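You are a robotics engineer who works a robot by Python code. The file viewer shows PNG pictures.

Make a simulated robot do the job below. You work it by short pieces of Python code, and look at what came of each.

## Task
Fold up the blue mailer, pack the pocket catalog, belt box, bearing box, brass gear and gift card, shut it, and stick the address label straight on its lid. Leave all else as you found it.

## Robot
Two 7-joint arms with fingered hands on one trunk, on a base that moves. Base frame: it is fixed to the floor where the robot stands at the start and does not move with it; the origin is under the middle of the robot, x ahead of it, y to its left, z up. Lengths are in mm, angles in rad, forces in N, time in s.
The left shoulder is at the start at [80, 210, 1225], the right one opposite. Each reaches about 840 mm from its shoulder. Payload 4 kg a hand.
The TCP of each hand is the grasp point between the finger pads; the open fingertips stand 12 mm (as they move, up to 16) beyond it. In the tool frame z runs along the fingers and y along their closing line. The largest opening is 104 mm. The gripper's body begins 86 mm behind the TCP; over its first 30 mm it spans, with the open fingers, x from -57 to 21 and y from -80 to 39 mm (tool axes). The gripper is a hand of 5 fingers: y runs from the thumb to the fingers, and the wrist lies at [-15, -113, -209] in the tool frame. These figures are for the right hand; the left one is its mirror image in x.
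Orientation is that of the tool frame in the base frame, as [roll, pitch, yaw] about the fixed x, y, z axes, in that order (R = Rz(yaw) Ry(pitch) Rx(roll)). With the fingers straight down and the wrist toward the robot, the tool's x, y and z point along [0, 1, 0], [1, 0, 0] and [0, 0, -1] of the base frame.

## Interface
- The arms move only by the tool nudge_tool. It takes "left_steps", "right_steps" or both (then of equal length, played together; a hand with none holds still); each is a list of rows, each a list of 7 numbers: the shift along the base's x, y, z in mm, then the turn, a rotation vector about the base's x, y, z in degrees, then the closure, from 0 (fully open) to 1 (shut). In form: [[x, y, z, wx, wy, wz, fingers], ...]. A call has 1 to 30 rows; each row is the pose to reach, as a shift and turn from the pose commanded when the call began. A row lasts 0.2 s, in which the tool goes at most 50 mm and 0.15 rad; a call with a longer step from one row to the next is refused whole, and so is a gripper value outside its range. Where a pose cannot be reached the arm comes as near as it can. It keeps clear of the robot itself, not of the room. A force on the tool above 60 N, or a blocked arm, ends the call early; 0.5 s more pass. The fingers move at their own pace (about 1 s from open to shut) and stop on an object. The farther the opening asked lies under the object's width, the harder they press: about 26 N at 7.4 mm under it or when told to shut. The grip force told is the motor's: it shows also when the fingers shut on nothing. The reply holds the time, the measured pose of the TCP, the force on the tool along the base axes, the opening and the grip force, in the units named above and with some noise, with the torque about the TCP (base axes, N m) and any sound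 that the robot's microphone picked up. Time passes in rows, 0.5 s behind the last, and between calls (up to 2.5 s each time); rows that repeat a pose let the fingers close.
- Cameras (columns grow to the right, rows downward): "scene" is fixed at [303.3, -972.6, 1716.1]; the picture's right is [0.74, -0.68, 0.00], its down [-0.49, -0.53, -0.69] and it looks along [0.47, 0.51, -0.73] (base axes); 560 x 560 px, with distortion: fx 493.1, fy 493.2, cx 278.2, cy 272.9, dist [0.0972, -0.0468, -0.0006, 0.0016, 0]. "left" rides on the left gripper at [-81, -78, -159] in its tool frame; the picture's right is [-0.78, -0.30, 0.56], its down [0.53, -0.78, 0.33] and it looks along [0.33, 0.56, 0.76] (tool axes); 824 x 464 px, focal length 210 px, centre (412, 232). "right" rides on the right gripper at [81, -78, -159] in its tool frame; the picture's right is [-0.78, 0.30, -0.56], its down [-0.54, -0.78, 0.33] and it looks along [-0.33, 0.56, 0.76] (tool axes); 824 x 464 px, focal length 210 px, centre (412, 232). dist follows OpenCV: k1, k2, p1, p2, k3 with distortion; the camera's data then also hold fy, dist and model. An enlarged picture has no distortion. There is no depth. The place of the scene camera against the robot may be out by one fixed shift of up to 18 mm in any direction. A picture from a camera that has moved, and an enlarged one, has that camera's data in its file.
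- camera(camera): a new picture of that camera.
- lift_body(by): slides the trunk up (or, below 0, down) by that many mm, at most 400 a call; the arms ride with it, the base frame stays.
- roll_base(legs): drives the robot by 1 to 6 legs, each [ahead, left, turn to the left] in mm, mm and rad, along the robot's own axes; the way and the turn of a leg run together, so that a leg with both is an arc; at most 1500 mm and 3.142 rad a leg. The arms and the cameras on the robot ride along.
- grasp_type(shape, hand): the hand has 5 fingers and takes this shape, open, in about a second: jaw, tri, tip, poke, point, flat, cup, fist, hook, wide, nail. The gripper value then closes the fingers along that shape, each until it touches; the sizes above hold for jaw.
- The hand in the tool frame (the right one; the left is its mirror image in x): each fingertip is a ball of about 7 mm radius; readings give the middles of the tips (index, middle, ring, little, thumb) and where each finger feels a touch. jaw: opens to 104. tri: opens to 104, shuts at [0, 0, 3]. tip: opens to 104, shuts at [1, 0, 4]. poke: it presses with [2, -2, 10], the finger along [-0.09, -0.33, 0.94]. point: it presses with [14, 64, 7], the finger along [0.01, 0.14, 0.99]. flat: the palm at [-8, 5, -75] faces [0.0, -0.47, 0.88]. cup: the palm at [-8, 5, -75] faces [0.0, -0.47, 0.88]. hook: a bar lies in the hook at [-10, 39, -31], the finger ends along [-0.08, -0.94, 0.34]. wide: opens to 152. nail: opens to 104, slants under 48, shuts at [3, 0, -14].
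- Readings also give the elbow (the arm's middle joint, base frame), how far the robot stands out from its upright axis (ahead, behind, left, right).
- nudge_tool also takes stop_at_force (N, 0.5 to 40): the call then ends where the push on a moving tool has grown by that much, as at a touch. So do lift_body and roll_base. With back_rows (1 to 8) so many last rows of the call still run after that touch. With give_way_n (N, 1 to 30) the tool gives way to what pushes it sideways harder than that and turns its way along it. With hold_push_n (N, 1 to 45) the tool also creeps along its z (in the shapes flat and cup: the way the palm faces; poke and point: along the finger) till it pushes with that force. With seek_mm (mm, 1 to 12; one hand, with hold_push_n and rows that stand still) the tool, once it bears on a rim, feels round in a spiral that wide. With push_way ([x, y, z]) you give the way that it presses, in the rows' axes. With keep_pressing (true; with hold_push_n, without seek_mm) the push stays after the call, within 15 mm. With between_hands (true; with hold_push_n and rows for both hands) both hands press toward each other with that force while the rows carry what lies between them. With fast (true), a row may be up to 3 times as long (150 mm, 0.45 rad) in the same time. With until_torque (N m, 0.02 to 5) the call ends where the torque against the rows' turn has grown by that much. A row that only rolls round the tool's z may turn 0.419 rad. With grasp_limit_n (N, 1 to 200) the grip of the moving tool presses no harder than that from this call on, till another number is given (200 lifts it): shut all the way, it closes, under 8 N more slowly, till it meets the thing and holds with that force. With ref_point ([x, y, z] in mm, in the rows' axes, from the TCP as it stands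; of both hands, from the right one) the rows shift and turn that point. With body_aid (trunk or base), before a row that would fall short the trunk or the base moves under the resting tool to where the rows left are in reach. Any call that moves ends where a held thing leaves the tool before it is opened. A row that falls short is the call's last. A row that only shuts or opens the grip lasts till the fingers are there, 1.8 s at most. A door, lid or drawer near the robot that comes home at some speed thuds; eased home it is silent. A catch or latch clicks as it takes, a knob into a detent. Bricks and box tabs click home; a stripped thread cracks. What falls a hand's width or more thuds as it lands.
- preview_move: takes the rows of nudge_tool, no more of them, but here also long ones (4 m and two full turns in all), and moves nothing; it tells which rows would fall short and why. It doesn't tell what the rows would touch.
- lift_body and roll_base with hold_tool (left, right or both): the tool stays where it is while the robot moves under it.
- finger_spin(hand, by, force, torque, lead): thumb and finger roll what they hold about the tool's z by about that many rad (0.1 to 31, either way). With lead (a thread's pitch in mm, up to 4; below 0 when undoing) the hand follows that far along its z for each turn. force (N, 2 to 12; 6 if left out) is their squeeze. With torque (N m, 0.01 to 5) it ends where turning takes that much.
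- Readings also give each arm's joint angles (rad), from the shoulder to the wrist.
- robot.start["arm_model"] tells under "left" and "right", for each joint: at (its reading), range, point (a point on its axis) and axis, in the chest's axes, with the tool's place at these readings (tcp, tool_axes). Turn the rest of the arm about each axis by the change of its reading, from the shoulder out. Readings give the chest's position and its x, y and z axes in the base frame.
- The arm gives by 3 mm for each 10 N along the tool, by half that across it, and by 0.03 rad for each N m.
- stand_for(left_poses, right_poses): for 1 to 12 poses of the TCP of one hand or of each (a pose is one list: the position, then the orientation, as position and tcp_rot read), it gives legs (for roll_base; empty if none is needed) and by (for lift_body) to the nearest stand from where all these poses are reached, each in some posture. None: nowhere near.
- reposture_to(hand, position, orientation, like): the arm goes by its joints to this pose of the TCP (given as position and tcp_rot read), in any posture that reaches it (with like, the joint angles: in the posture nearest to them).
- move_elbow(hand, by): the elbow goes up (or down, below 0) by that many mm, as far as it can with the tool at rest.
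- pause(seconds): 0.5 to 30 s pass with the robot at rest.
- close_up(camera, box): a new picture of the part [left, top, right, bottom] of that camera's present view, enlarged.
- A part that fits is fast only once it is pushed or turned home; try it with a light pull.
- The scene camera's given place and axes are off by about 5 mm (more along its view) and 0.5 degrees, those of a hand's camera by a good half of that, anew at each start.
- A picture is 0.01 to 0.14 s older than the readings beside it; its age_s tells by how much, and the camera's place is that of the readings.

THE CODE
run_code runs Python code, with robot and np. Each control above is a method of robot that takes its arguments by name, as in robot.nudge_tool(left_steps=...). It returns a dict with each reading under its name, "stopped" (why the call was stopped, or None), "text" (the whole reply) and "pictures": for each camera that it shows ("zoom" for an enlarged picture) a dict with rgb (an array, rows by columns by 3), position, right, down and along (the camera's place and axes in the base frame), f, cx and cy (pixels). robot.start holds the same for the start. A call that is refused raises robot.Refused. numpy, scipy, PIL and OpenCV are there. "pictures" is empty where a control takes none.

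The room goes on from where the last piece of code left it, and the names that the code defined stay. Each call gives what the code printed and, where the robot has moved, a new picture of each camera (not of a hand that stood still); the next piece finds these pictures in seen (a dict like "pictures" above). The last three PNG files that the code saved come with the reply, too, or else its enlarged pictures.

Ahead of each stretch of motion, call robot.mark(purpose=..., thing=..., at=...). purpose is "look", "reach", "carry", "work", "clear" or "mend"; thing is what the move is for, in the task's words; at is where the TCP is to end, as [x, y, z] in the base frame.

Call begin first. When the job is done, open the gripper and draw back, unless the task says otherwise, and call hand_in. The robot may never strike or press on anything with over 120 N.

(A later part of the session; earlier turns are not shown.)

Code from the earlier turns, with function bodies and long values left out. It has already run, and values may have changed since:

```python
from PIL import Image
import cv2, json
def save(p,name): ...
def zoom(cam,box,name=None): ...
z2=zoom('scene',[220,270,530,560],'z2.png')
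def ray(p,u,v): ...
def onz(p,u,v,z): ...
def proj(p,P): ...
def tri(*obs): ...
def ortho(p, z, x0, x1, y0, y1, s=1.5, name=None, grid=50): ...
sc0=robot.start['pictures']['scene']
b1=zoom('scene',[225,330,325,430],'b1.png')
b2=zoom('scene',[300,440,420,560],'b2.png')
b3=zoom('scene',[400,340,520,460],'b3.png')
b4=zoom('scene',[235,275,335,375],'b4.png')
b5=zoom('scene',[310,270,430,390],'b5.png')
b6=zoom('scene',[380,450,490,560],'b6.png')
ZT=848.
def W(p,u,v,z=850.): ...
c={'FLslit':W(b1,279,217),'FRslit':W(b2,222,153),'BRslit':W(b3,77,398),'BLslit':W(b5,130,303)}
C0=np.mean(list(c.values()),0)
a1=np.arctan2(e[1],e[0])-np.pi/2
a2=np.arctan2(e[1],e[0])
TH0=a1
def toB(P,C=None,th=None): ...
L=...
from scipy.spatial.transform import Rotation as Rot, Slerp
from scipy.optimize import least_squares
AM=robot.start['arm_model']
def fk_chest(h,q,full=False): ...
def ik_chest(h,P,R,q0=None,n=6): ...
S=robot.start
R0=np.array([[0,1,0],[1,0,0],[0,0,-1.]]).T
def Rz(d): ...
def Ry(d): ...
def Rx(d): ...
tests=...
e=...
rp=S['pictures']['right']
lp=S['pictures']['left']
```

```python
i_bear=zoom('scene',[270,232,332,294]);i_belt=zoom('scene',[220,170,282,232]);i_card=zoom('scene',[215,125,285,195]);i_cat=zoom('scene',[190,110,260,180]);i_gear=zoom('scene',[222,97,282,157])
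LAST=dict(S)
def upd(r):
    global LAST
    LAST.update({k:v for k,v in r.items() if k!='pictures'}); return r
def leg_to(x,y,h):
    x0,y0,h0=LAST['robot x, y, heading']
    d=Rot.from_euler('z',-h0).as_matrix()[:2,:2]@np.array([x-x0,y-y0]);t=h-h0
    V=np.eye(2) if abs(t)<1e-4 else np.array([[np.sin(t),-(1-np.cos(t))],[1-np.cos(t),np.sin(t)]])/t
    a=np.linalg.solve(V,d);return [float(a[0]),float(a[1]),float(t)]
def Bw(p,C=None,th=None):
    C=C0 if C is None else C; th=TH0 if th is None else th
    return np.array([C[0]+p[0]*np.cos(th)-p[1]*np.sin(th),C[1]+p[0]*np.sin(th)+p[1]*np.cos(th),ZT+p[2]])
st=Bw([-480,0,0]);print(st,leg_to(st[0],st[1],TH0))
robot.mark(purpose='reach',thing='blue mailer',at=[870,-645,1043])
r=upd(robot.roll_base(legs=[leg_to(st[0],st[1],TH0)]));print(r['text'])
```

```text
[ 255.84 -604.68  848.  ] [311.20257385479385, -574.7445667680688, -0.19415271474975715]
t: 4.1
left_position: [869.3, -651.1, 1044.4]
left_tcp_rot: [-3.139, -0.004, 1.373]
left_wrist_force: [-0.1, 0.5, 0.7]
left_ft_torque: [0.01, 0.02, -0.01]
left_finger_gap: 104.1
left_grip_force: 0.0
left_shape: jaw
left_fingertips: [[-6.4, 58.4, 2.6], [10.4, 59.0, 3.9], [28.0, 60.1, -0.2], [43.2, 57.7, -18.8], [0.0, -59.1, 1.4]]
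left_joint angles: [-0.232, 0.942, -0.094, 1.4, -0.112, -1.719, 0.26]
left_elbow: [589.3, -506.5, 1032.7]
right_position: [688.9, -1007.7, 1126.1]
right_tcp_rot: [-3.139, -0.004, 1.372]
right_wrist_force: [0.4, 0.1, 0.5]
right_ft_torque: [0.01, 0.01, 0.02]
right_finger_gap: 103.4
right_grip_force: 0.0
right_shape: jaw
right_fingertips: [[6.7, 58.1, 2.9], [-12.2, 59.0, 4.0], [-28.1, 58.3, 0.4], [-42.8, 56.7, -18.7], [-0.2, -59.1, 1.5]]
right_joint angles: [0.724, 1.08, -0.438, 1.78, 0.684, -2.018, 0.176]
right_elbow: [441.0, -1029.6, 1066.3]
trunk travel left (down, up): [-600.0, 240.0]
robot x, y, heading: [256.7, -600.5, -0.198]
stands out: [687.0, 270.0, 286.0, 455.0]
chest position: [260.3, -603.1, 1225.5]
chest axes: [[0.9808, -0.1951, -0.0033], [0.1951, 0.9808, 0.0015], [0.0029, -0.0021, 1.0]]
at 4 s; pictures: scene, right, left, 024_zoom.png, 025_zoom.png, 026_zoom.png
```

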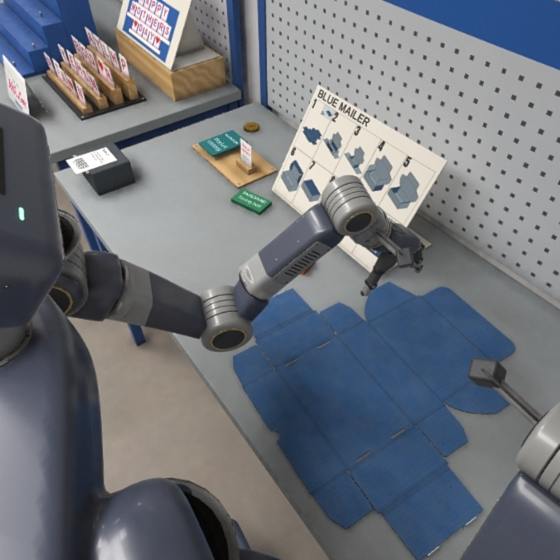

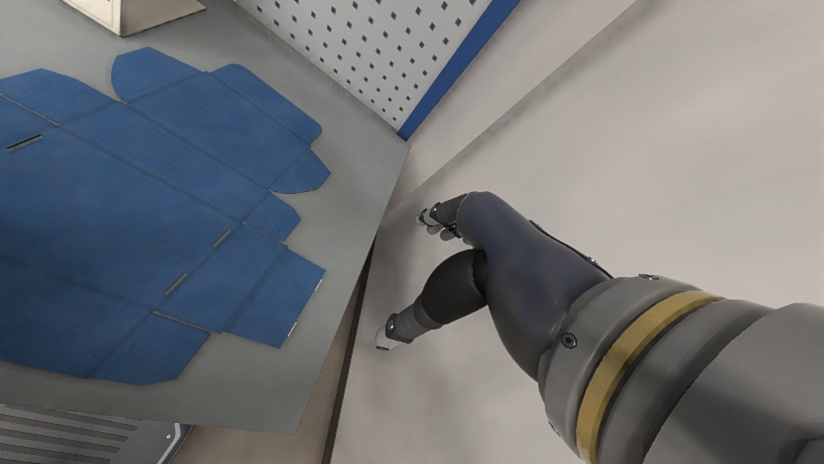

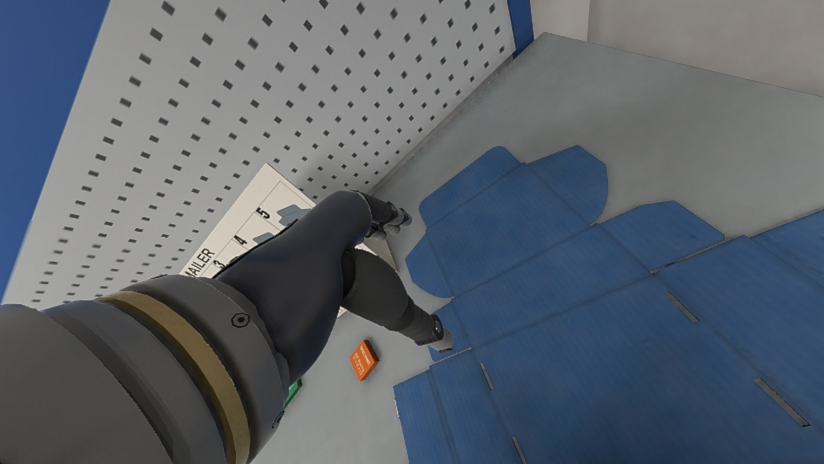

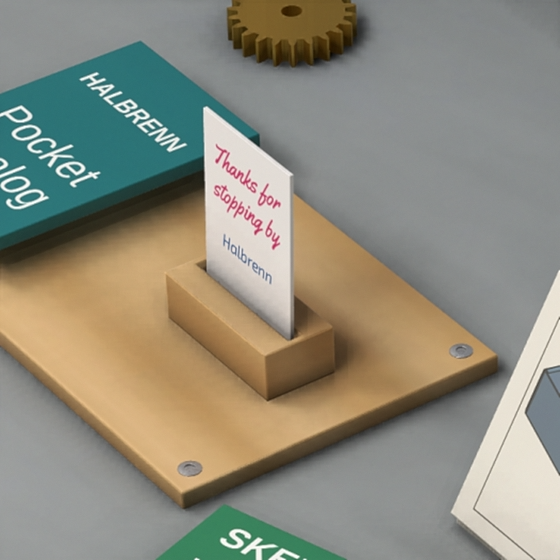

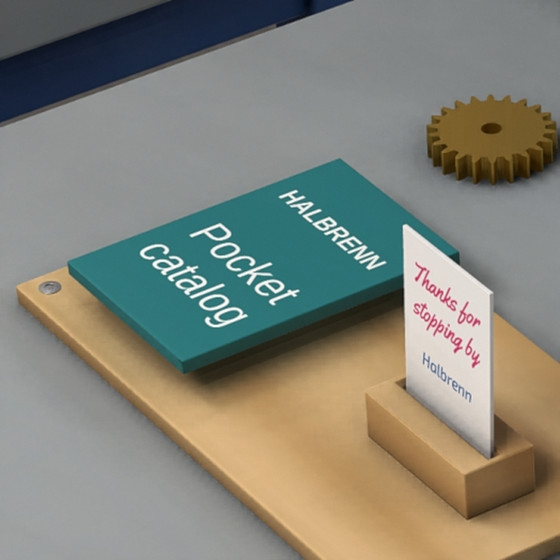

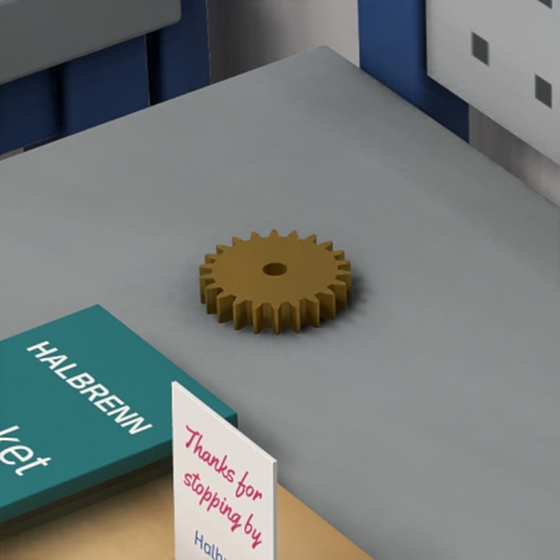

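```python
P1=dict(seen)
rp=P1['right'];lp=P1['left']
print('floor/wall line',onz(rp,324,460,0),onz(rp,345,350,0),onz(rp,365,270,0))
print('table corners',onz(rp,298,434,848),onz(rp,410,145,848),onz(lp,543,33,848))
def orthoB(p,z,u0,u1,v0,v1,s=1.5,name=None,C=None,th=None,model=None):
    H=int((u1-u0)*s);Wd=int((v1-v0)*s)
    vv,uu=np.mgrid[0:H,0:Wd]
    C=C0 if C is None else C; th=TH0 if th is None else th
    U=u1-vv/s;V=v1-uu/s
    P=np.stack([C[0]+U*np.cos(th)-V*np.sin(th),C[1]+U*np.sin(th)+V*np.cos(th),np.full(U.shape,z,float)],-1).reshape(-1,3)
    uv=proj(p,P).reshape(H,Wd,2).astype(np.float32)
    im=np.ascontiguousarray(cv2.remap(np.asarray(p['rgb']).astype(np.uint8),uv[...,0],uv[...,1],cv2.INTER_CUBIC))
    if model is not None:
        for pl in model:
            q=np.array([[(v1-b)*s,(u1-a)*s] for a,b in pl]); cv2.polylines(im,[np.round(q*8).astype(np.int32)],True,(255,255,0),1,cv2.LINE_AA,3)
    if name: Image.fromarray(im).save(name)
    return im
def sym(pl): return [pl,[(a,-b) for a,b in pl]]
FLAT=[[(-79,-121),(79,-121),(79,121),(-79,121)],[(-79,-119),(-156,-119),(-156,119),(-79,119)],[(79,-119),(156.5,-119),(156.5,119),(79,119)],[(156.5,-111),(307,-111),(307,111),(156.5,111)]]+sym([(-78.5,121),(78.5,121),(78.5,201),(-78.5,201)])+sym([(-73,208),(73,208),(71.5,284),(-71.5,284)])+sym([(-80,119),(-81,187),(-84,191),(-138,191),(-151,166),(-154,119)])+sym([(80,119),(81,187),(84,191),(138,191),(151,166),(154,119)])+sym([(157,111),(181,151),(222,180),(275,180),(300,111)])
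a=orthoB(rp,850,-200,400,-320,320,1.2,model=FLAT);b=orthoB(lp,850,-200,400,-320,320,1.2,model=FLAT)
Image.fromarray(np.hstack([b,a])).save('o.png')
i_lab=zoom('scene',[60,130,140,210],'lab.png')
```

```text
floor/wall line [  132.45 -1380.63     0.  ] [  566.37 -1346.77     0.  ] [ 1021.56 -1342.35     0.  ]
table corners [  491.54 -1021.56   848.  ] [ 1208.91 -1100.07   848.  ] [ 1204.03 -1099.57   848.  ]
at 4 s; pictures: o.png, lab.png
```

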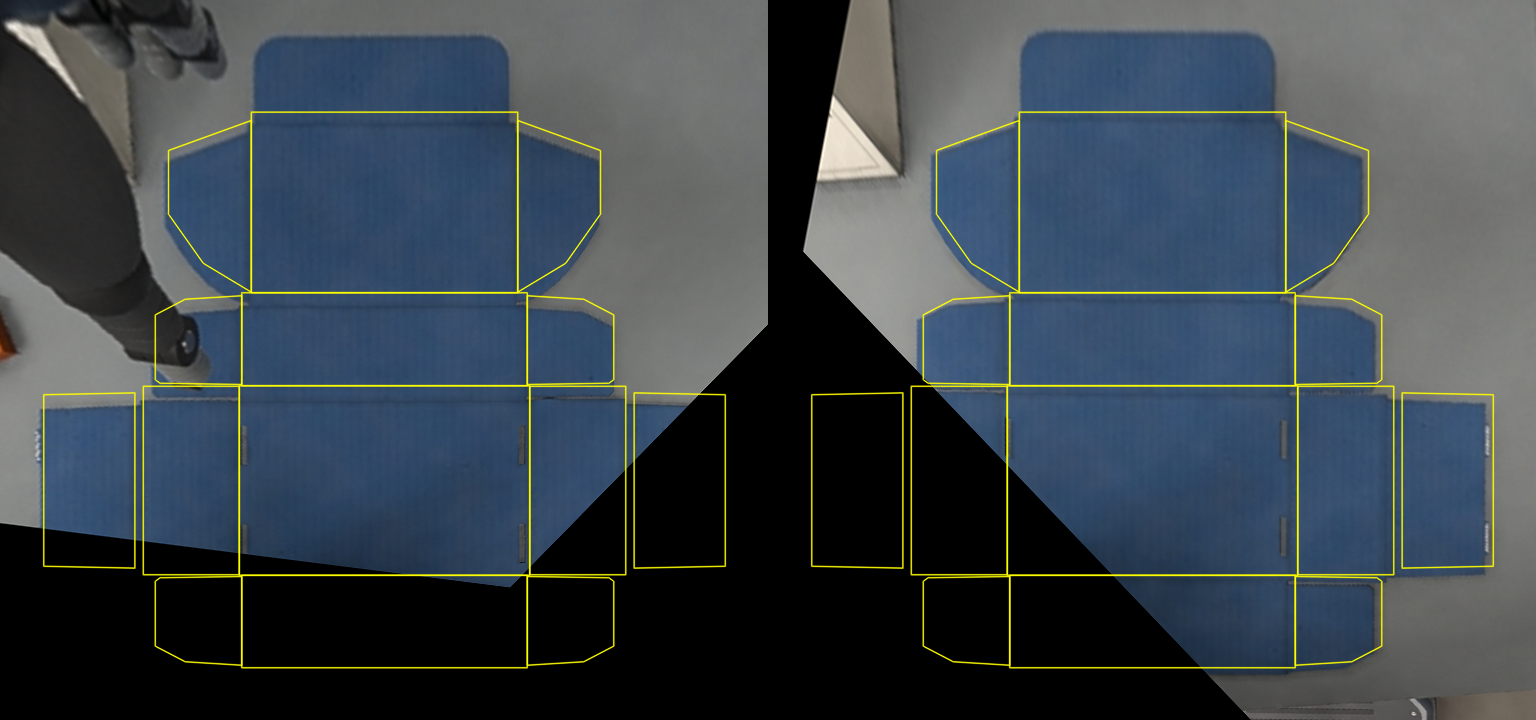

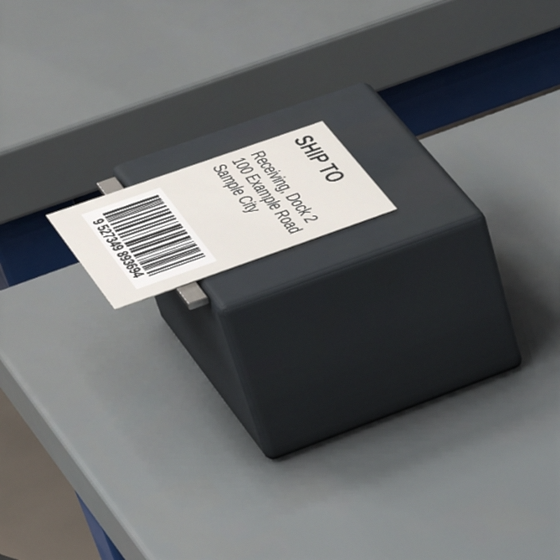

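```python
C_scene=C0.copy()
C0=Bw([-8.5,3.5,2]); 
def RB(yaw=0,tilt=0,roll=0,th=None):
    th=TH0 if th is None else th
    return Rz(np.degrees(th)+yaw)@Ry(-tilt)@Rx(roll)@R0
def pose(h):
    return np.array(LAST[h+'_position'],float),Rot.from_euler('xyz',LAST[h+'_tcp_rot']).as_matrix()
def wB(P):
    a=toB(P);return np.array([a[0],a[1],P[2]-ZT])
def dB(F): return Rz(-np.degrees(TH0))@np.array(F)
CL={'left':0.,'right':0.}
def tipsB(h):
    P,R=pose(h);return np.array([wB(P+R@np.array(t)) for t in LAST[h+'_fingertips']])
def show(r=None,hs=('left','right'),tips=True):
    if r is not None:
        print('t',r.get('t'),'stopped:',r['stopped'],{k:v for k,v in r.items() if k not in S and k not in('pictures',)})
        ex=[l for l in r['text'].split('\n') if ':' not in l or l.split(':')[0] not in r]
        if ex: print(ex)
    for h in hs:
        P,R=pose(h)
        print(h,'B',wB(P).round(1),'F',dB(LAST[h+'_wrist_force']).round(1),'gap',LAST[h+'_finger_gap'],'grip',LAST[h+'_grip_force'],'q',LAST[h+'_joint angles'],'elb',wB(np.array(LAST[h+'_elbow'])).round(0))
        if tips: print('   tips',tipsB(h).round(1).tolist())
def path(h,wps,step=35,rstep=7.,ease=True):
    """wps: list of (P,R,closure[,step]) in base frame -> dense list of absolute poses with cost"""
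    P,R=pose(h);c=CL[h];pts=[(P,R,c)];cost=[0.]
    for w in wps:
        P2=P if w[0] is None else np.array(w[0],float);R2=R if w[1] is None else w[1];c2=c if w[2] is None else w[2]
        s=w[3] if len(w)>3 else step
        ang=np.degrees(np.linalg.norm(Rot.from_matrix(R2@R.T).as_rotvec()))
        k=max(np.linalg.norm(P2-P)/s,ang/rstep,abs(c2-c)/0.25,1e-3)
        pts.append((P2,R2,c2));cost.append(cost[-1]+k);P,R,c=P2,R2,c2
    return pts,np.array(cost)
def sample(pc,n):
    pts,cost=pc;out=[]
    for t in np.linspace(0,cost[-1],n+1)[1:]:
        i=min(max(np.searchsorted(cost,t-1e-9),1),len(cost)-1);f=(t-cost[i-1])/(cost[i]-cost[i-1])
        a,b=pts[i-1],pts[i]
        out.append((a[0]+(b[0]-a[0])*f,Rot.from_rotvec(Rot.from_matrix(b[1]@a[1].T).as_rotvec()*f).as_matrix()@a[1],a[2]+(b[2]-a[2])*f))
    return out
def rows_of(ps,P,R):
    return [[*map(float,p-P),*map(float,np.degrees(Rot.from_matrix(r@R.T).as_rotvec())),float(np.clip(c,0,1))] for p,r,c in ps]
def go(left=None,right=None,step=35,rstep=7.,hold=0,preview=False,quiet=False,**kw):
    pcs={h:path(h,w,step,rstep) for h,w in(('left',left),('right',right)) if w}
    n=max(1,int(np.ceil(max(pc[1][-1] for pc in pcs.values())-1e-6)))
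    ps={h:sample(pc,n) for h,pc in pcs.items()}
    for h in ps: ps[h]+= [ps[h][-1]]*hold
    n+=hold
    if preview:
        idx=np.unique(np.linspace(0,n-1,min(n,30)).round().astype(int))
        r=robot.preview_move(**{h+'_steps':rows_of([ps[h][i] for i in idx],*pose(h)) for h in ps});print(r['text']);return r
    ref={h:pose(h) for h in ps}
    for i in range(0,n,30):
        r=upd(robot.nudge_tool(**{h+'_steps':rows_of(ps[h][i:i+30],*ref[h]) for h in ps},**kw))
        for h in ps: 
            ref[h]=ps[h][min(i+29,n-1)][:2];CL[h]=ps[h][min(i+29,n-1)][2]
        if r['stopped']: break
    if not quiet: show(r,list(ps))
    return r
def shape(h,s):
    r=upd(robot.grasp_type(shape=s,hand=h));CL[h]=0.;return r
robot.mark(purpose='reach',thing='blue mailer',at=Bw([-140,-50,40]).tolist())
r=shape('right','nail');print(r['right_fingertips'],r['right_finger_gap'])
Lw=[(Bw([60,60,110]),RB(-45),0.4),(Bw([25,55,22]),RB(-75),0.65)]
Rw=[(Bw([-145,-50,45]),RB(0,10),0.68)]
go(Lw,Rw,preview=True);
```

```text
[[-0.2, 58.9, 2.5], [-9.8, -2.7, -43.3], [-25.2, -8.1, -50.9], [-36.2, -9.1, -56.0], [-0.2, -59.1, 1.5]] 97.7
every row is in reach
left fingertips at the last pose, as now bent (base frame): [[753.0, -698.0, 866.0], [770.0, -698.0, 865.0], [787.0, -698.0, 869.0], [801.0, -694.0, 888.0], [750.0, -581.0, 867.0]]
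right fingertips at the last pose, as now bent (base frame): [[623.0, -722.0, 903.0], [553.0, -717.0, 941.0], [545.0, -732.0, 947.0], [542.0, -743.0, 955.0], [509.0, -700.0, 883.0]]
at 6 s; pictures: scene, right
```

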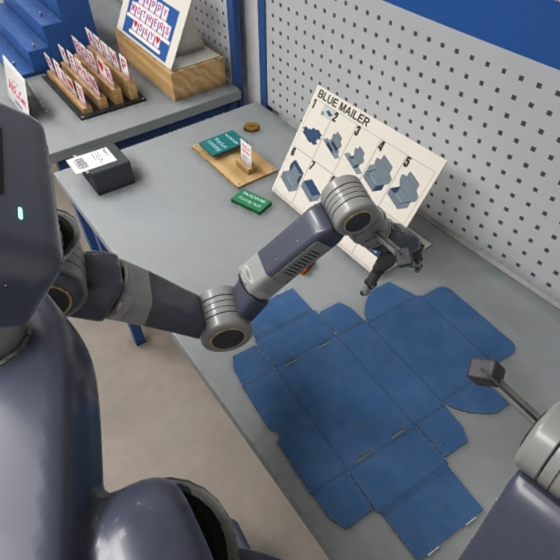

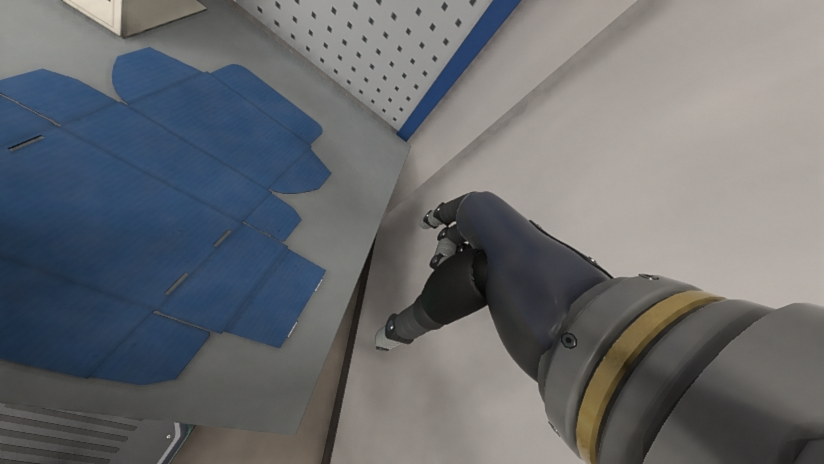

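```python
r=go(Lw,Rw,step=40)
print(r['right_fingertips'],r['left_fingertips'])
zr=zoom('right',[330,200,490,340],'zr.png')
```

```text
t 11.0 stopped: None {"left joints allow a turn about the tool's z of": [2.269, -3.142], "right joints allow a turn about the tool's z of": [2.793, -1.571]}
left B [23.7 55.7 22.1] F [ 0.7  0.2 -0.1] gap 35.5 grip 0.0 q [-0.017, 0.506, -0.108, 1.435, 0.649, -1.637, -1.033] elb [-260.  211.  104.]
   tips [[24.5, 30.2, 19.2], [41.4, 34.9, 18.5], [56.6, 38.1, 21.2], [72.7, 39.7, 34.4], [16.4, 80.7, 19.2]]
right B [-145.4  -50.3   48. ] F [0.7 0.6 0. ] gap 33.4 grip 0.0 q [1.0, 0.443, -2.234, 2.236, -0.449, -1.702, 1.197] elb [-331. -333.  111.]
   tips [[-124.2, -48.5, 66.1], [-157.1, -58.7, 93.0], [-162.1, -74.3, 102.3], [-163.9, -86.1, 107.0], [-171.4, -49.2, 58.6]]
[[1.8, 24.1, -14.1], [-8.5, -3.6, -46.3], [-24.2, -6.9, -56.3], [-36.0, -7.9, -61.2], [1.1, -23.7, -15.0]] [[-5.9, 24.8, 3.1], [11.7, 24.7, 3.7], [27.2, 25.7, 0.9], [43.1, 28.4, -12.4], [-0.4, -26.0, 2.8]]
at 11 s; pictures: scene, right, left, zr.png
```

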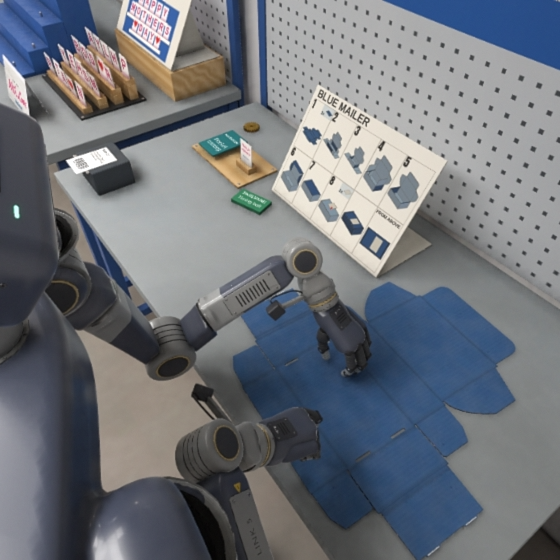

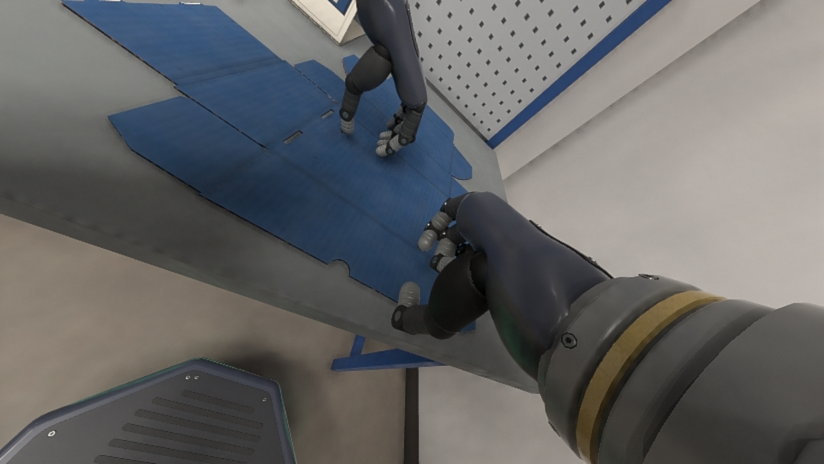

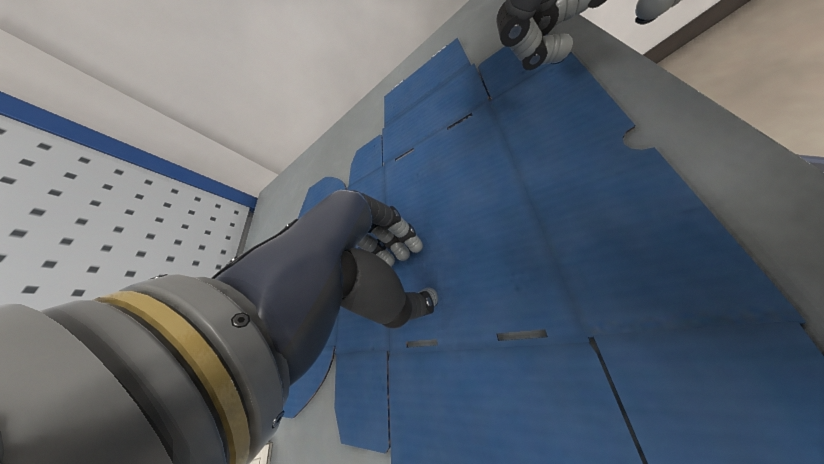

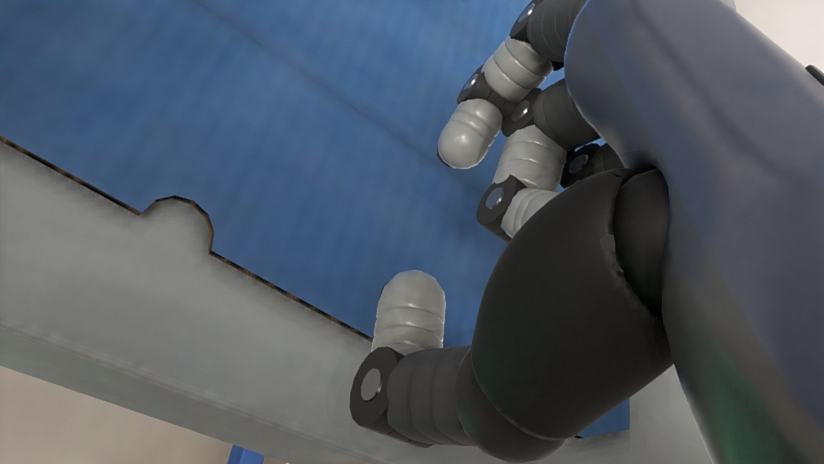

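```python
P2=dict(seen)
a=zoom('left',[490,0,700,90],'a.png');b=zoom('right',[395,215,475,265],'b.png');c_=zoom('right',[380,275,460,335],'c.png')
```

```text
at 11 s; pictures: a.png, b.png, c.png
```

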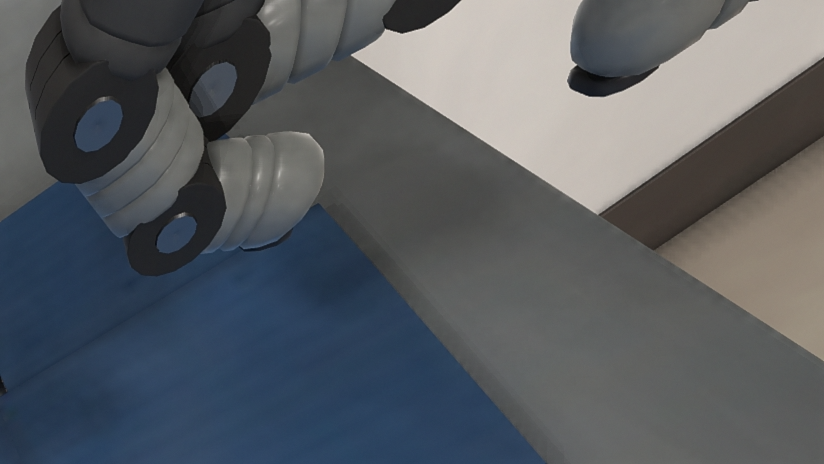

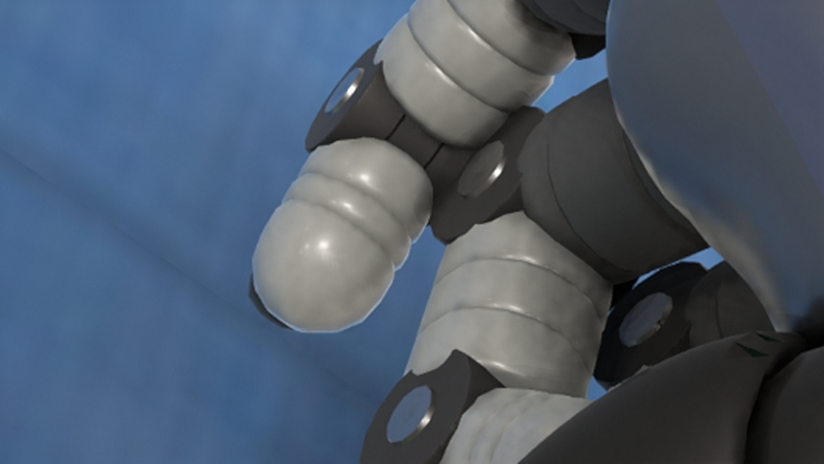

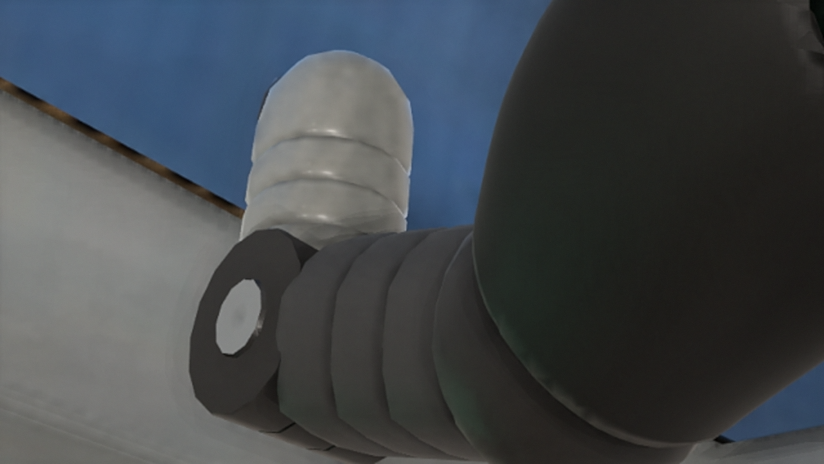

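```python
Pr,Rr=pose('right')
def on_tool_x(p,u,v,x,h='right'):
    P,R=pose(h);o,d=ray(p,u,v);o=R.T@(o-P);d=R.T@d;return o+d*(x-o[0])/d[0]
print('thumb IP',on_tool_x(zr,371,385,9),'tip',on_tool_x(zr,411,302,1))
print('index DIP',on_tool_x(zr,473,84,10),'PIP',on_tool_x(zr,524,20,11),'tip',on_tool_x(zr,463,144,1.8))
print(proj(zr,[Pr+Rr@np.array(t) for t in LAST['right_fingertips']]))
print('left cam view: thumb nail tip',on_tool_x(a,570,78,1),'nail root',on_tool_x(a,655,68,1),'nail low',on_tool_x(a,598,96,1),'ball',on_tool_x(a,615,32,1))
print('idx nail',on_tool_x(a,290,236,1.8),on_tool_x(a,242,249,1.8),on_tool_x(a,278,178,1.8))
a_=orthoB(P2['right'],850,-200,200,-320,320,1.2,model=FLAT);b_=orthoB(P2['left'],850,-200,200,-320,320,1.2,model=FLAT)
Image.fromarray(np.hstack([b_,a_])).save('o.png')
```

```text
thumb IP [  9.   -43.82 -21.3 ] tip [  1.   -20.07 -12.18]
index DIP [ 10.    38.39 -23.52] PIP [ 11.    51.82 -41.14] tip [  1.8   26.7  -13.85]
[[461.12 151.35]
 [549.4  234.91]
 [629.58 273.58]
 [683.1  299.1 ]
 [412.56 314.69]]
left cam view: thumb nail tip [  1.   -18.67 -10.87] nail root [  1.   -30.78  -6.46] nail low [  1.   -24.02  -6.07] ball [  1.   -22.54 -14.63]
idx nail [ 1.8  18.4  -6.25] [ 1.8  25.96 -7.75] [  1.8   21.99 -16.85]
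at 11 s; pictures: o.png
```

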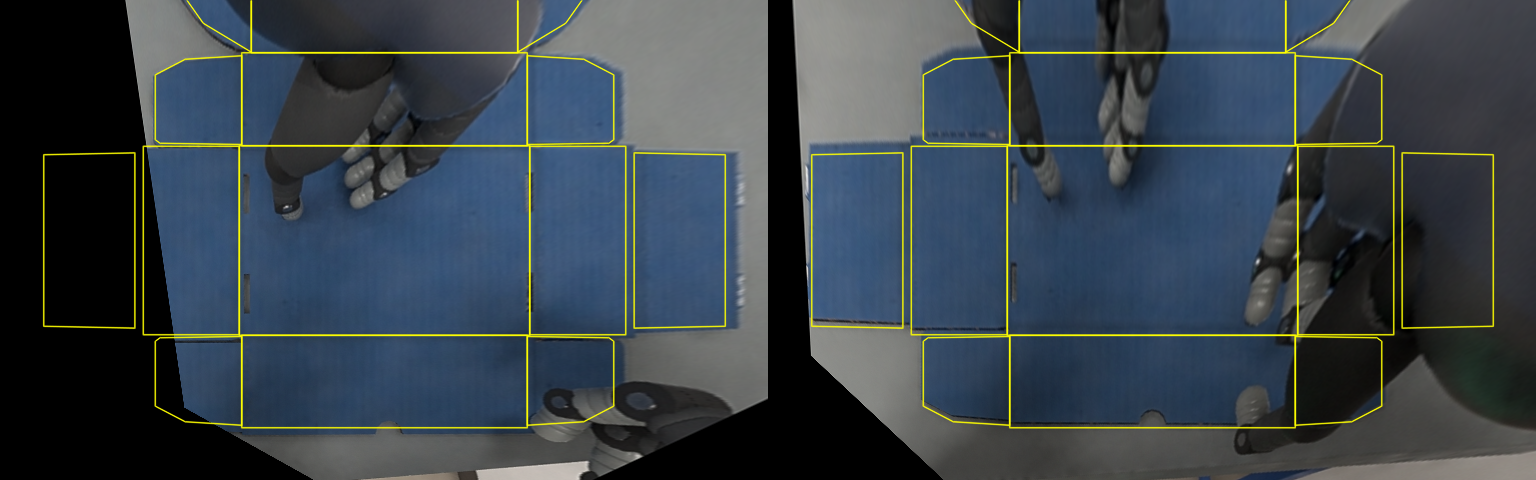

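```python
robot.mark(purpose='work',thing='blue mailer (hold its base down)',at=Bw([24,55,11]).tolist())
r=go(left=[(Bw([24,55,4]),RB(-75),None)],step=4,stop_at_force=4)
print(r['text'])
```

```text
t 12.2 stopped: stopped in row 3 (left hand): the force on the tool changed by as much as was asked; the commanded pose now lies on the row's line, as far along as the tool got {'left_touch': [None, None, None, None, [-3.3, -29.8, 11.8]], "left joints allow a turn about the tool's z of": [2.269, -3.142], 'stopped in row 3 (left hand)': "the force on the tool changed by as much as was asked; the commanded pose now lies on the row's line, as far along as the tool got"}
left B [26.  55.1 16.8] F [0.3 0.1 0.4] gap 36.5 grip 0.0 q [-0.021, 0.501, -0.112, 1.428, 0.641, -1.621, -1.038] elb [-264.  211.  104.]
   tips [[26.9, 29.6, 13.6], [43.8, 34.3, 13.0], [59.0, 37.5, 15.8], [75.1, 39.0, 29.1], [18.8, 80.1, 14.1]]
t: 12.2
left_position: [755.5, -640.7, 864.8]
left_tcp_rot: [-3.139, 0.0, 0.078]
left_wrist_force: [0.3, 0.0, 0.4]
left_ft_torque: [0.04, -0.01, -0.04]
left_finger_gap: 36.5
left_grip_force: 0.0
left_shape: jaw
left_fingertips: [[-5.9, 24.8, 3.1], [11.7, 24.7, 3.7], [27.2, 25.7, 0.9], [43.1, 28.4, -12.4], [-0.4, -26.0, 2.8]]
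left_touch: [-, -, -, -, [-3.3, -29.8, 11.8]]
left_joint angles: [-0.021, 0.501, -0.112, 1.428, 0.641, -1.621, -1.038]
left_elbow: [500.1, -432.8, 952.5]
right_position: [567.4, -712.2, 895.9]
right_tcp_rot: [2.967, 0.004, 1.382]
right_wrist_force: [-0.6, 0.6, 0.3]
right_ft_torque: [0.0, -0.03, 0.0]
right_finger_gap: 33.8
right_grip_force: 0.0
right_shape: nail
right_fingertips: [[1.8, 24.1, -14.1], [-8.5, -3.6, -46.3], [-24.2, -6.9, -56.3], [-36.0, -7.9, -61.2], [1.1, -23.7, -15.0]]
right_joint angles: [1.0, 0.443, -2.234, 2.236, -0.449, -1.702, 1.197]
right_elbow: [331.8, -955.1, 959.4]
left joints allow a turn about the tool's z of: [2.269, -3.142]
trunk travel left (down, up): [-601.0, 239.0]
robot x, y, heading: [256.7, -600.6, -0.198]
stands out: [563.0, 270.0, 276.0, 403.0]
chest position: [259.6, -600.2, 1225.7]
chest axes: [[0.9808, -0.195, -0.0021], [0.195, 0.9808, 0.0002], [0.002, -0.0006, 1.0]]
stopped in row 3 (left hand): the force on the tool changed by as much as was asked; the commanded pose now lies on the row's line, as far along as the tool got
at 12 s; pictures: scene, left
```

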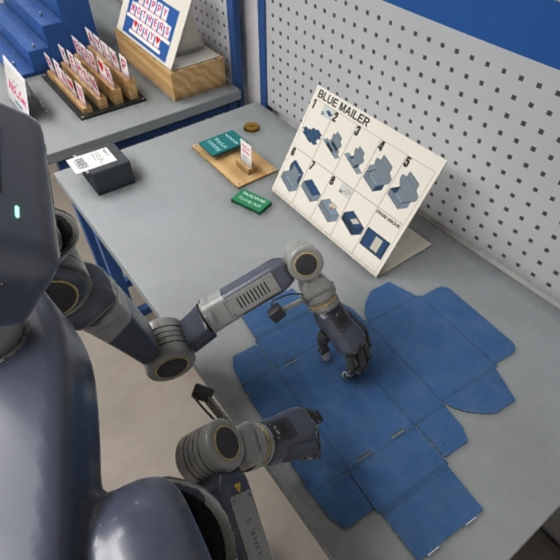

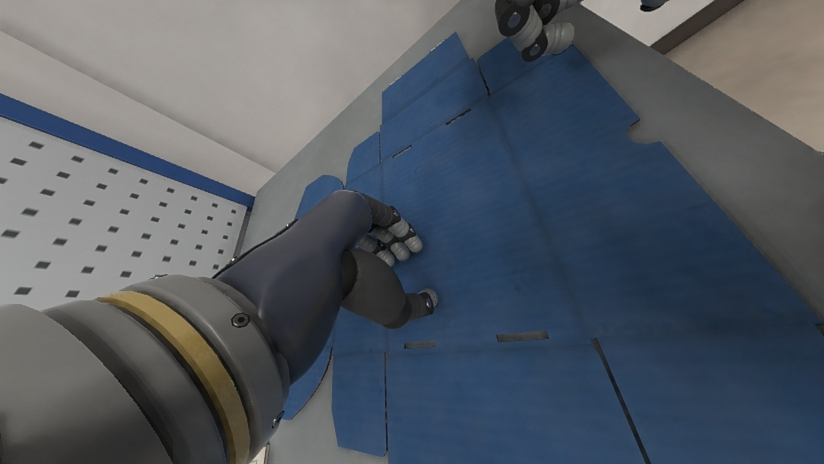

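```python
ZT=851.
r=upd(robot.nudge_tool(left_steps=[[0,0,0,0,0,0,CL['left']]]*3,hold_push_n=12,keep_pressing=True));show(r,['left'])
def at(pt,p,R): return Bw(p)-R@np.array(pt,float)
THN=np.array([1.1,-23.7,-15.0]);IXN=np.array([1.8,24.1,-14.1])
R=RB(0,7)
robot.mark(purpose='reach',thing='blue mailer (front wall)',at=at(THN,[-170,-50,8],R).tolist())
r=go(right=[(at(THN,[-170,-50,20],R),R,None)],step=25)
r=go(right=[(at(THN,[-170,-50,2],R),R,None)],step=3,stop_at_force=2.5)
zr=zoom('right',[330,200,490,340],'zr.png')
```

```text
t 13.1 stopped: None {'left_mean force': [-0.35, 0.11, 9.89], 'left_still pressing with': 12, 'left_touch': [[-10.3, 26.3, 11.6], [6.7, 23.4, 12.2], None, None, [-3.7, -29.6, 12.0]], 'right_mean force': [0.1, -0.11, -0.02], "left joints allow a turn about the tool's z of": [2.269, -3.142]}
left B [26.2 54.9 13.5] F [-0.3  1.3 12.8] gap 37.9 grip 0.1 q [-0.021, 0.503, -0.113, 1.421, 0.641, -1.616, -1.044] elb [-265.  209.  104.]
   tips [[26.9, 29.4, 10.3], [43.9, 34.1, 9.8], [59.1, 37.2, 12.6], [75.1, 38.6, 26.0], [19.1, 81.7, 10.6]]
t 14.1 stopped: None {'left_still pressing with': 12, 'left_touch': [[-10.0, 26.5, 11.2], None, None, None, [-3.8, -29.9, 12.0]], "right joints allow a turn about the tool's z of": [3.316, -1.745]}
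right B [-145.3  -50.9    7. ] F [ 0.6  0.4 -0.1] gap 33.8 grip 0.1 q [1.044, 0.492, -2.281, 2.15, -0.375, -1.606, 1.276] elb [-329. -349.  115.]
   tips [[-123.1, -49.1, 23.9], [-154.5, -59.3, 52.5], [-159.3, -76.2, 60.6], [-160.5, -86.8, 66.9], [-170.6, -49.8, 19.0]]
t 16.0 stopped: stopped in row 6 (right hand): the force on the tool changed by as much as was asked; the commanded pose now lies on the row's line, as far along as the tool got {'left_still pressing with': 12, 'left_touch': [[-10.9, 26.9, 11.8], None, None, None, [-3.8, -30.3, 11.5]], 'right_touch': [None, None, None, None, [-3.7, -25.1, -8.8]], "right joints allow a turn about the tool's z of": [3.316, -1.745], 'stopped in row 6 (right hand)': "the force on the tool changed by as much as was asked; the commanded pose now lies on the row's line, as far along as the tool got"}
right B [-143.2  -49.6   -5.8] F [-0.6 -0.1  1. ] gap 33.4 grip 0.1 q [1.052, 0.51, -2.311, 2.115, -0.375, -1.569, 1.316] elb [-327. -354.  121.]
   tips [[-120.9, -47.8, 11.0], [-152.3, -58.0, 39.8], [-157.0, -74.9, 47.8], [-158.3, -85.5, 54.1], [-168.5, -48.5, 6.3]]
at 16 s; pictures: scene, right, zr.png
```

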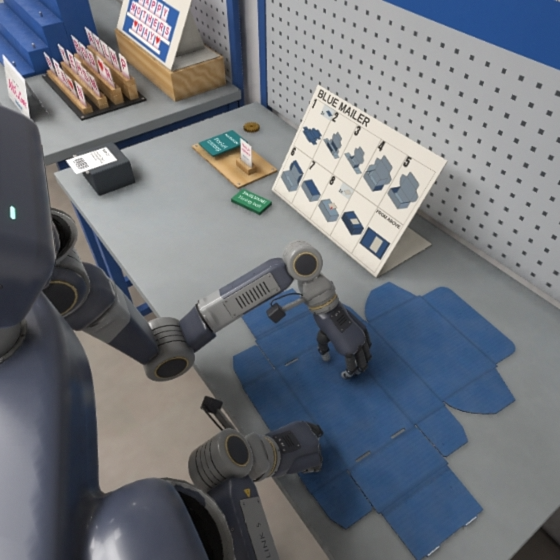

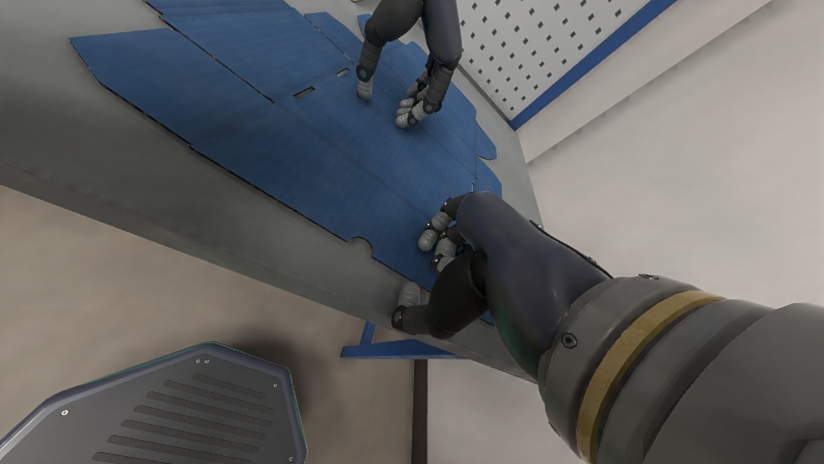

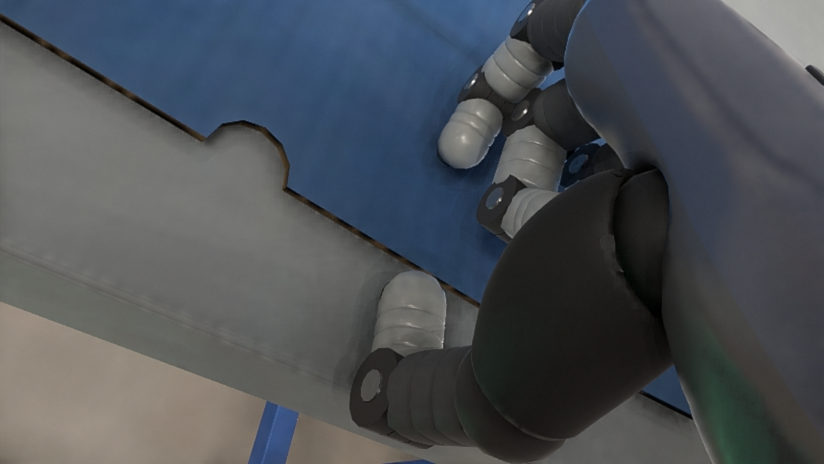

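```python
def rel(h,d,n=1,c=None,rv=(0,0,0),hold=0,quiet=False,**kw):
    """d, rv in box axes"""
    Rb=Rz(np.degrees(TH0));d=Rb@np.array(d,float);rv=Rb@np.array(rv,float)
    c0=CL[h];c=c0 if c is None else c
    rows=[[*map(float,d*(i+1)/n),*map(float,rv*(i+1)/n),float(c0+(c-c0)*(i+1)/n)] for i in range(n)];rows+=[rows[-1]]*hold
    r=upd(robot.nudge_tool(**{h+'_steps':rows},**kw));CL[h]=c
    if not quiet: show(r,[h])
    return r
def show(r=None,hs=('left','right'),tips=True):
    if r is not None:
        print('t',r.get('t'),'stopped:',(r['stopped'] or '')[:110],{k:v for k,v in r.items() if k not in S and k!='pictures' and 'allow a turn' not in k and not k.startswith('stopped')})
        ex=[l for l in r['text'].split('\n') if ':' not in l or l.split(':')[0] not in r]
        if ex: print(ex)
    for h in hs:
        P,R=pose(h)
        print(h,'B',wB(P).round(1),'F',dB(LAST[h+'_wrist_force']).round(1),'gap',LAST[h+'_finger_gap'],'grip',LAST[h+'_grip_force'],'q',LAST[h+'_joint angles'],'elb',wB(np.array(LAST[h+'_elbow'])).round(0))
        if tips: print('   tips',tipsB(h).round(1).tolist())
robot.mark(purpose='work',thing='blue mailer (front wall)',at=Bw([-125,-50,-5]).tolist())
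r=rel('right',[18,0,0],n=9,stop_at_force=5,hold_push_n=2,push_way=[0,0,-1])
zr=zoom('right',[330,200,490,340],'zr.png')
```

```text
t 17.7 stopped: stopped in row 7 (right hand): the force on the tool changed by as much as was asked; the commanded pose now l {'left_still pressing with': 12, 'left_touch': [[-8.4, 26.0, 11.8], None, None, None, [-4.1, -29.0, 12.8]], 'right_touch': [None, None, None, None, [-1.5, -20.8, -6.2]]}
right B [-135.2  -50.6   -4.3] F [-1.4  0.4  1.3] gap 34.1 grip 0.2 q [1.045, 0.503, -2.264, 2.105, -0.353, -1.553, 1.283] elb [-330. -354.  116.]
   tips [[-112.9, -48.7, 12.5], [-144.0, -59.0, 41.3], [-148.7, -75.9, 49.4], [-149.9, -86.5, 55.7], [-160.9, -49.2, 7.2]]
at 18 s; pictures: scene, right, zr.png
```

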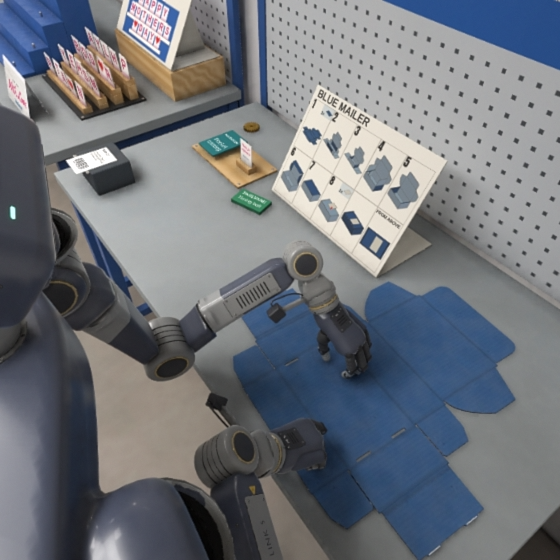

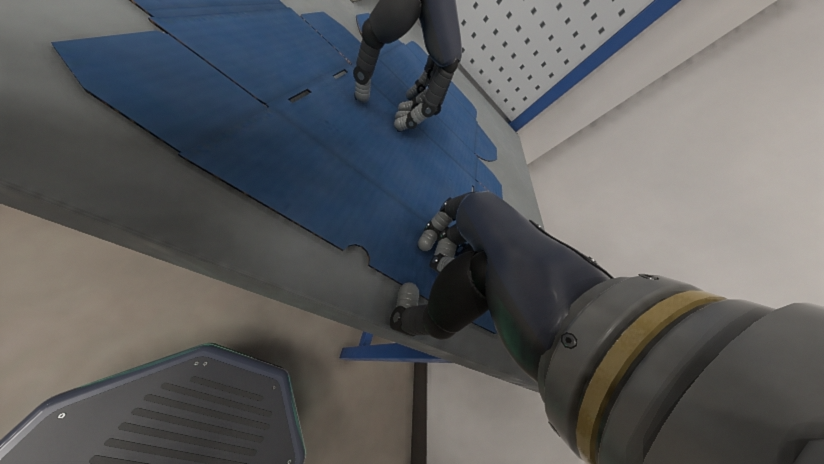

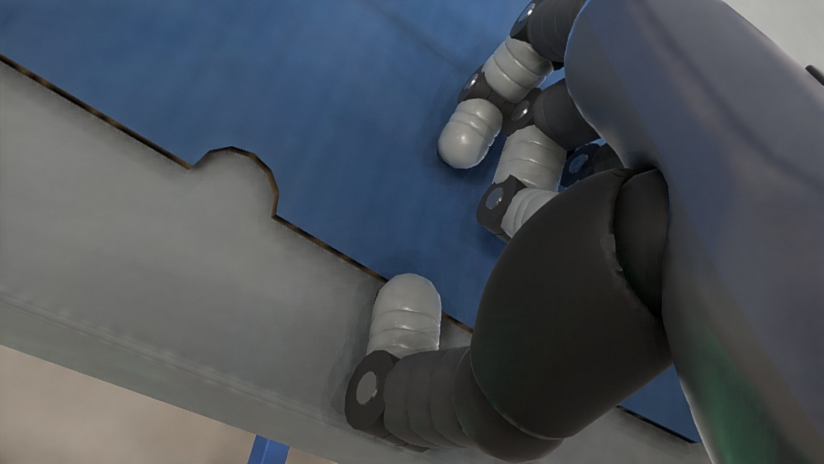

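```python
ub=Rz(np.degrees(TH0))@np.array([1.,0,0])
r=rel('right',[1.5,0,0],n=1,quiet=True) if False else None
Rb=Rz(np.degrees(TH0))
rows=[[*map(float,Rb@np.array(d,float)),0,0,0,CL['right']] for d in [(1,0,0),(1.5,0,0),(1.5,0,1.5),(2,0,3.5),(2.5,0,6),(3,0,9),(4,0,12)]]
r=upd(robot.nudge_tool(right_steps=rows,hold_push_n=3.5,push_way=ub.tolist()));show(r,['right'])
zr=zoom('right',[330,200,490,340],'zr.png')
```

```text
t 19.6 stopped:  {'left_still pressing with': 12, 'left_touch': [[-9.9, 25.4, 11.7], None, None, None, [-3.8, -29.1, 11.7]]}
right B [-131.5  -50.1    7.4] F [ 0.5 -0.   0.5] gap 33.5 grip 0.1 q [1.03, 0.485, -2.215, 2.131, -0.342, -1.58, 1.236] elb [-331. -347.  114.]
   tips [[-109.2, -48.2, 24.2], [-140.4, -58.5, 53.0], [-145.1, -75.4, 61.0], [-146.3, -86.0, 67.4], [-156.6, -48.6, 19.0]]
at 20 s; pictures: scene, right, zr.png
```

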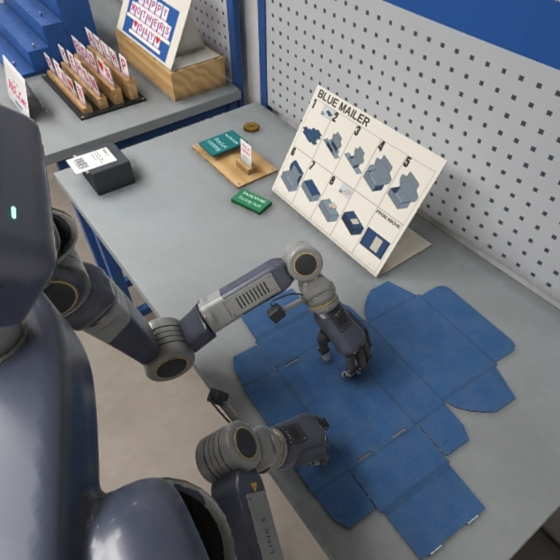

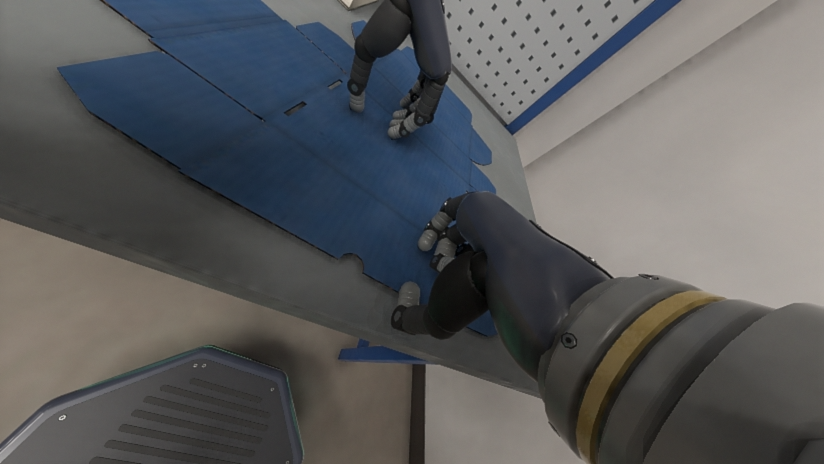

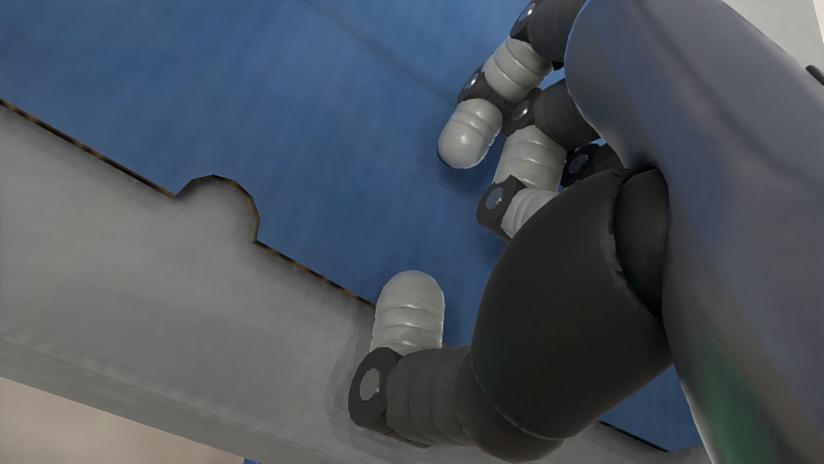

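```python
robot.mark(purpose='mend',thing='blue mailer (front wall)',at=Bw([-130,-50,-5]).tolist())
r=upd(robot.nudge_tool(left_steps=[[0,0,0,0,0,0,CL['left']]]*2,hold_push_n=22,keep_pressing=True));show(r,['left'],False)
R=RB(0,5)
TH2=np.array([1.1,-29,-15.])
r=go(right=[(at(TH2,[-168,-50,15],R),R,0.58)],step=12,hold=1)
print(LAST['right_fingertips'])
r=rel('right',[0,0,-14],n=5,stop_at_force=3)
zr=zoom('right',[330,200,490,340],'zr.png')
```

```text
t 20.5 stopped:  {'left_mean force': [-0.21, 1.06, 19.14], 'left_still pressing with': 22, 'left_touch': [[-10.4, 25.9, 12.1], None, None, None, [-3.6, -29.0, 12.1]], 'right_mean force': [-0.1, 0.07, -0.1]}
left B [25.4 54.6 13.8] F [-0.3  0.1 21.7] gap 37.8 grip 0.0 q [-0.021, 0.503, -0.115, 1.417, 0.639, -1.611, -1.044] elb [-263.  209.  100.]
t 21.4 stopped:  {'left_still pressing with': 22, 'left_touch': [[-8.6, 25.0, 11.3], None, None, None, [-3.6, -30.1, 12.4]]}
right B [-137.4  -51.7    2.7] F [ 0.6  0.3 -0.6] gap 42.9 grip 0.0 q [1.042, 0.489, -2.22, 2.129, -0.312, -1.576, 1.237] elb [-331. -350.  115.]
   tips [[-109.8, -50.9, 19.1], [-145.2, -60.4, 48.4], [-149.7, -77.4, 56.5], [-150.7, -88.0, 62.8], [-167.4, -50.8, 14.9]]
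[[0.8, 29.0, -13.8], [-8.5, -3.6, -46.3], [-25.4, -7.4, -54.8], [-36.0, -7.9, -61.2], [1.0, -28.7, -14.9]]
t 22.9 stopped: stopped in row 5 (right hand): the force on the tool changed by as much as was asked; the commanded pose now l {'left_still pressing with': 22, 'left_touch': [[-9.8, 26.3, 12.0], None, None, None, [-4.2, -29.1, 12.9]], 'right_touch': [None, None, None, None, [-3.5, -31.7, -7.6]]}
right B [-137.9  -51.9   -5.3] F [0.4 0.1 1. ] gap 42.6 grip 0.0 q [1.051, 0.503, -2.246, 2.108, -0.314, -1.552, 1.267] elb [-331. -352.  117.]
   tips [[-110.3, -51.1, 11.1], [-145.6, -60.6, 40.4], [-150.2, -77.6, 48.5], [-151.2, -88.2, 54.8], [-167.8, -51.0, 6.9]]
at 23 s; pictures: scene, right, zr.png
```

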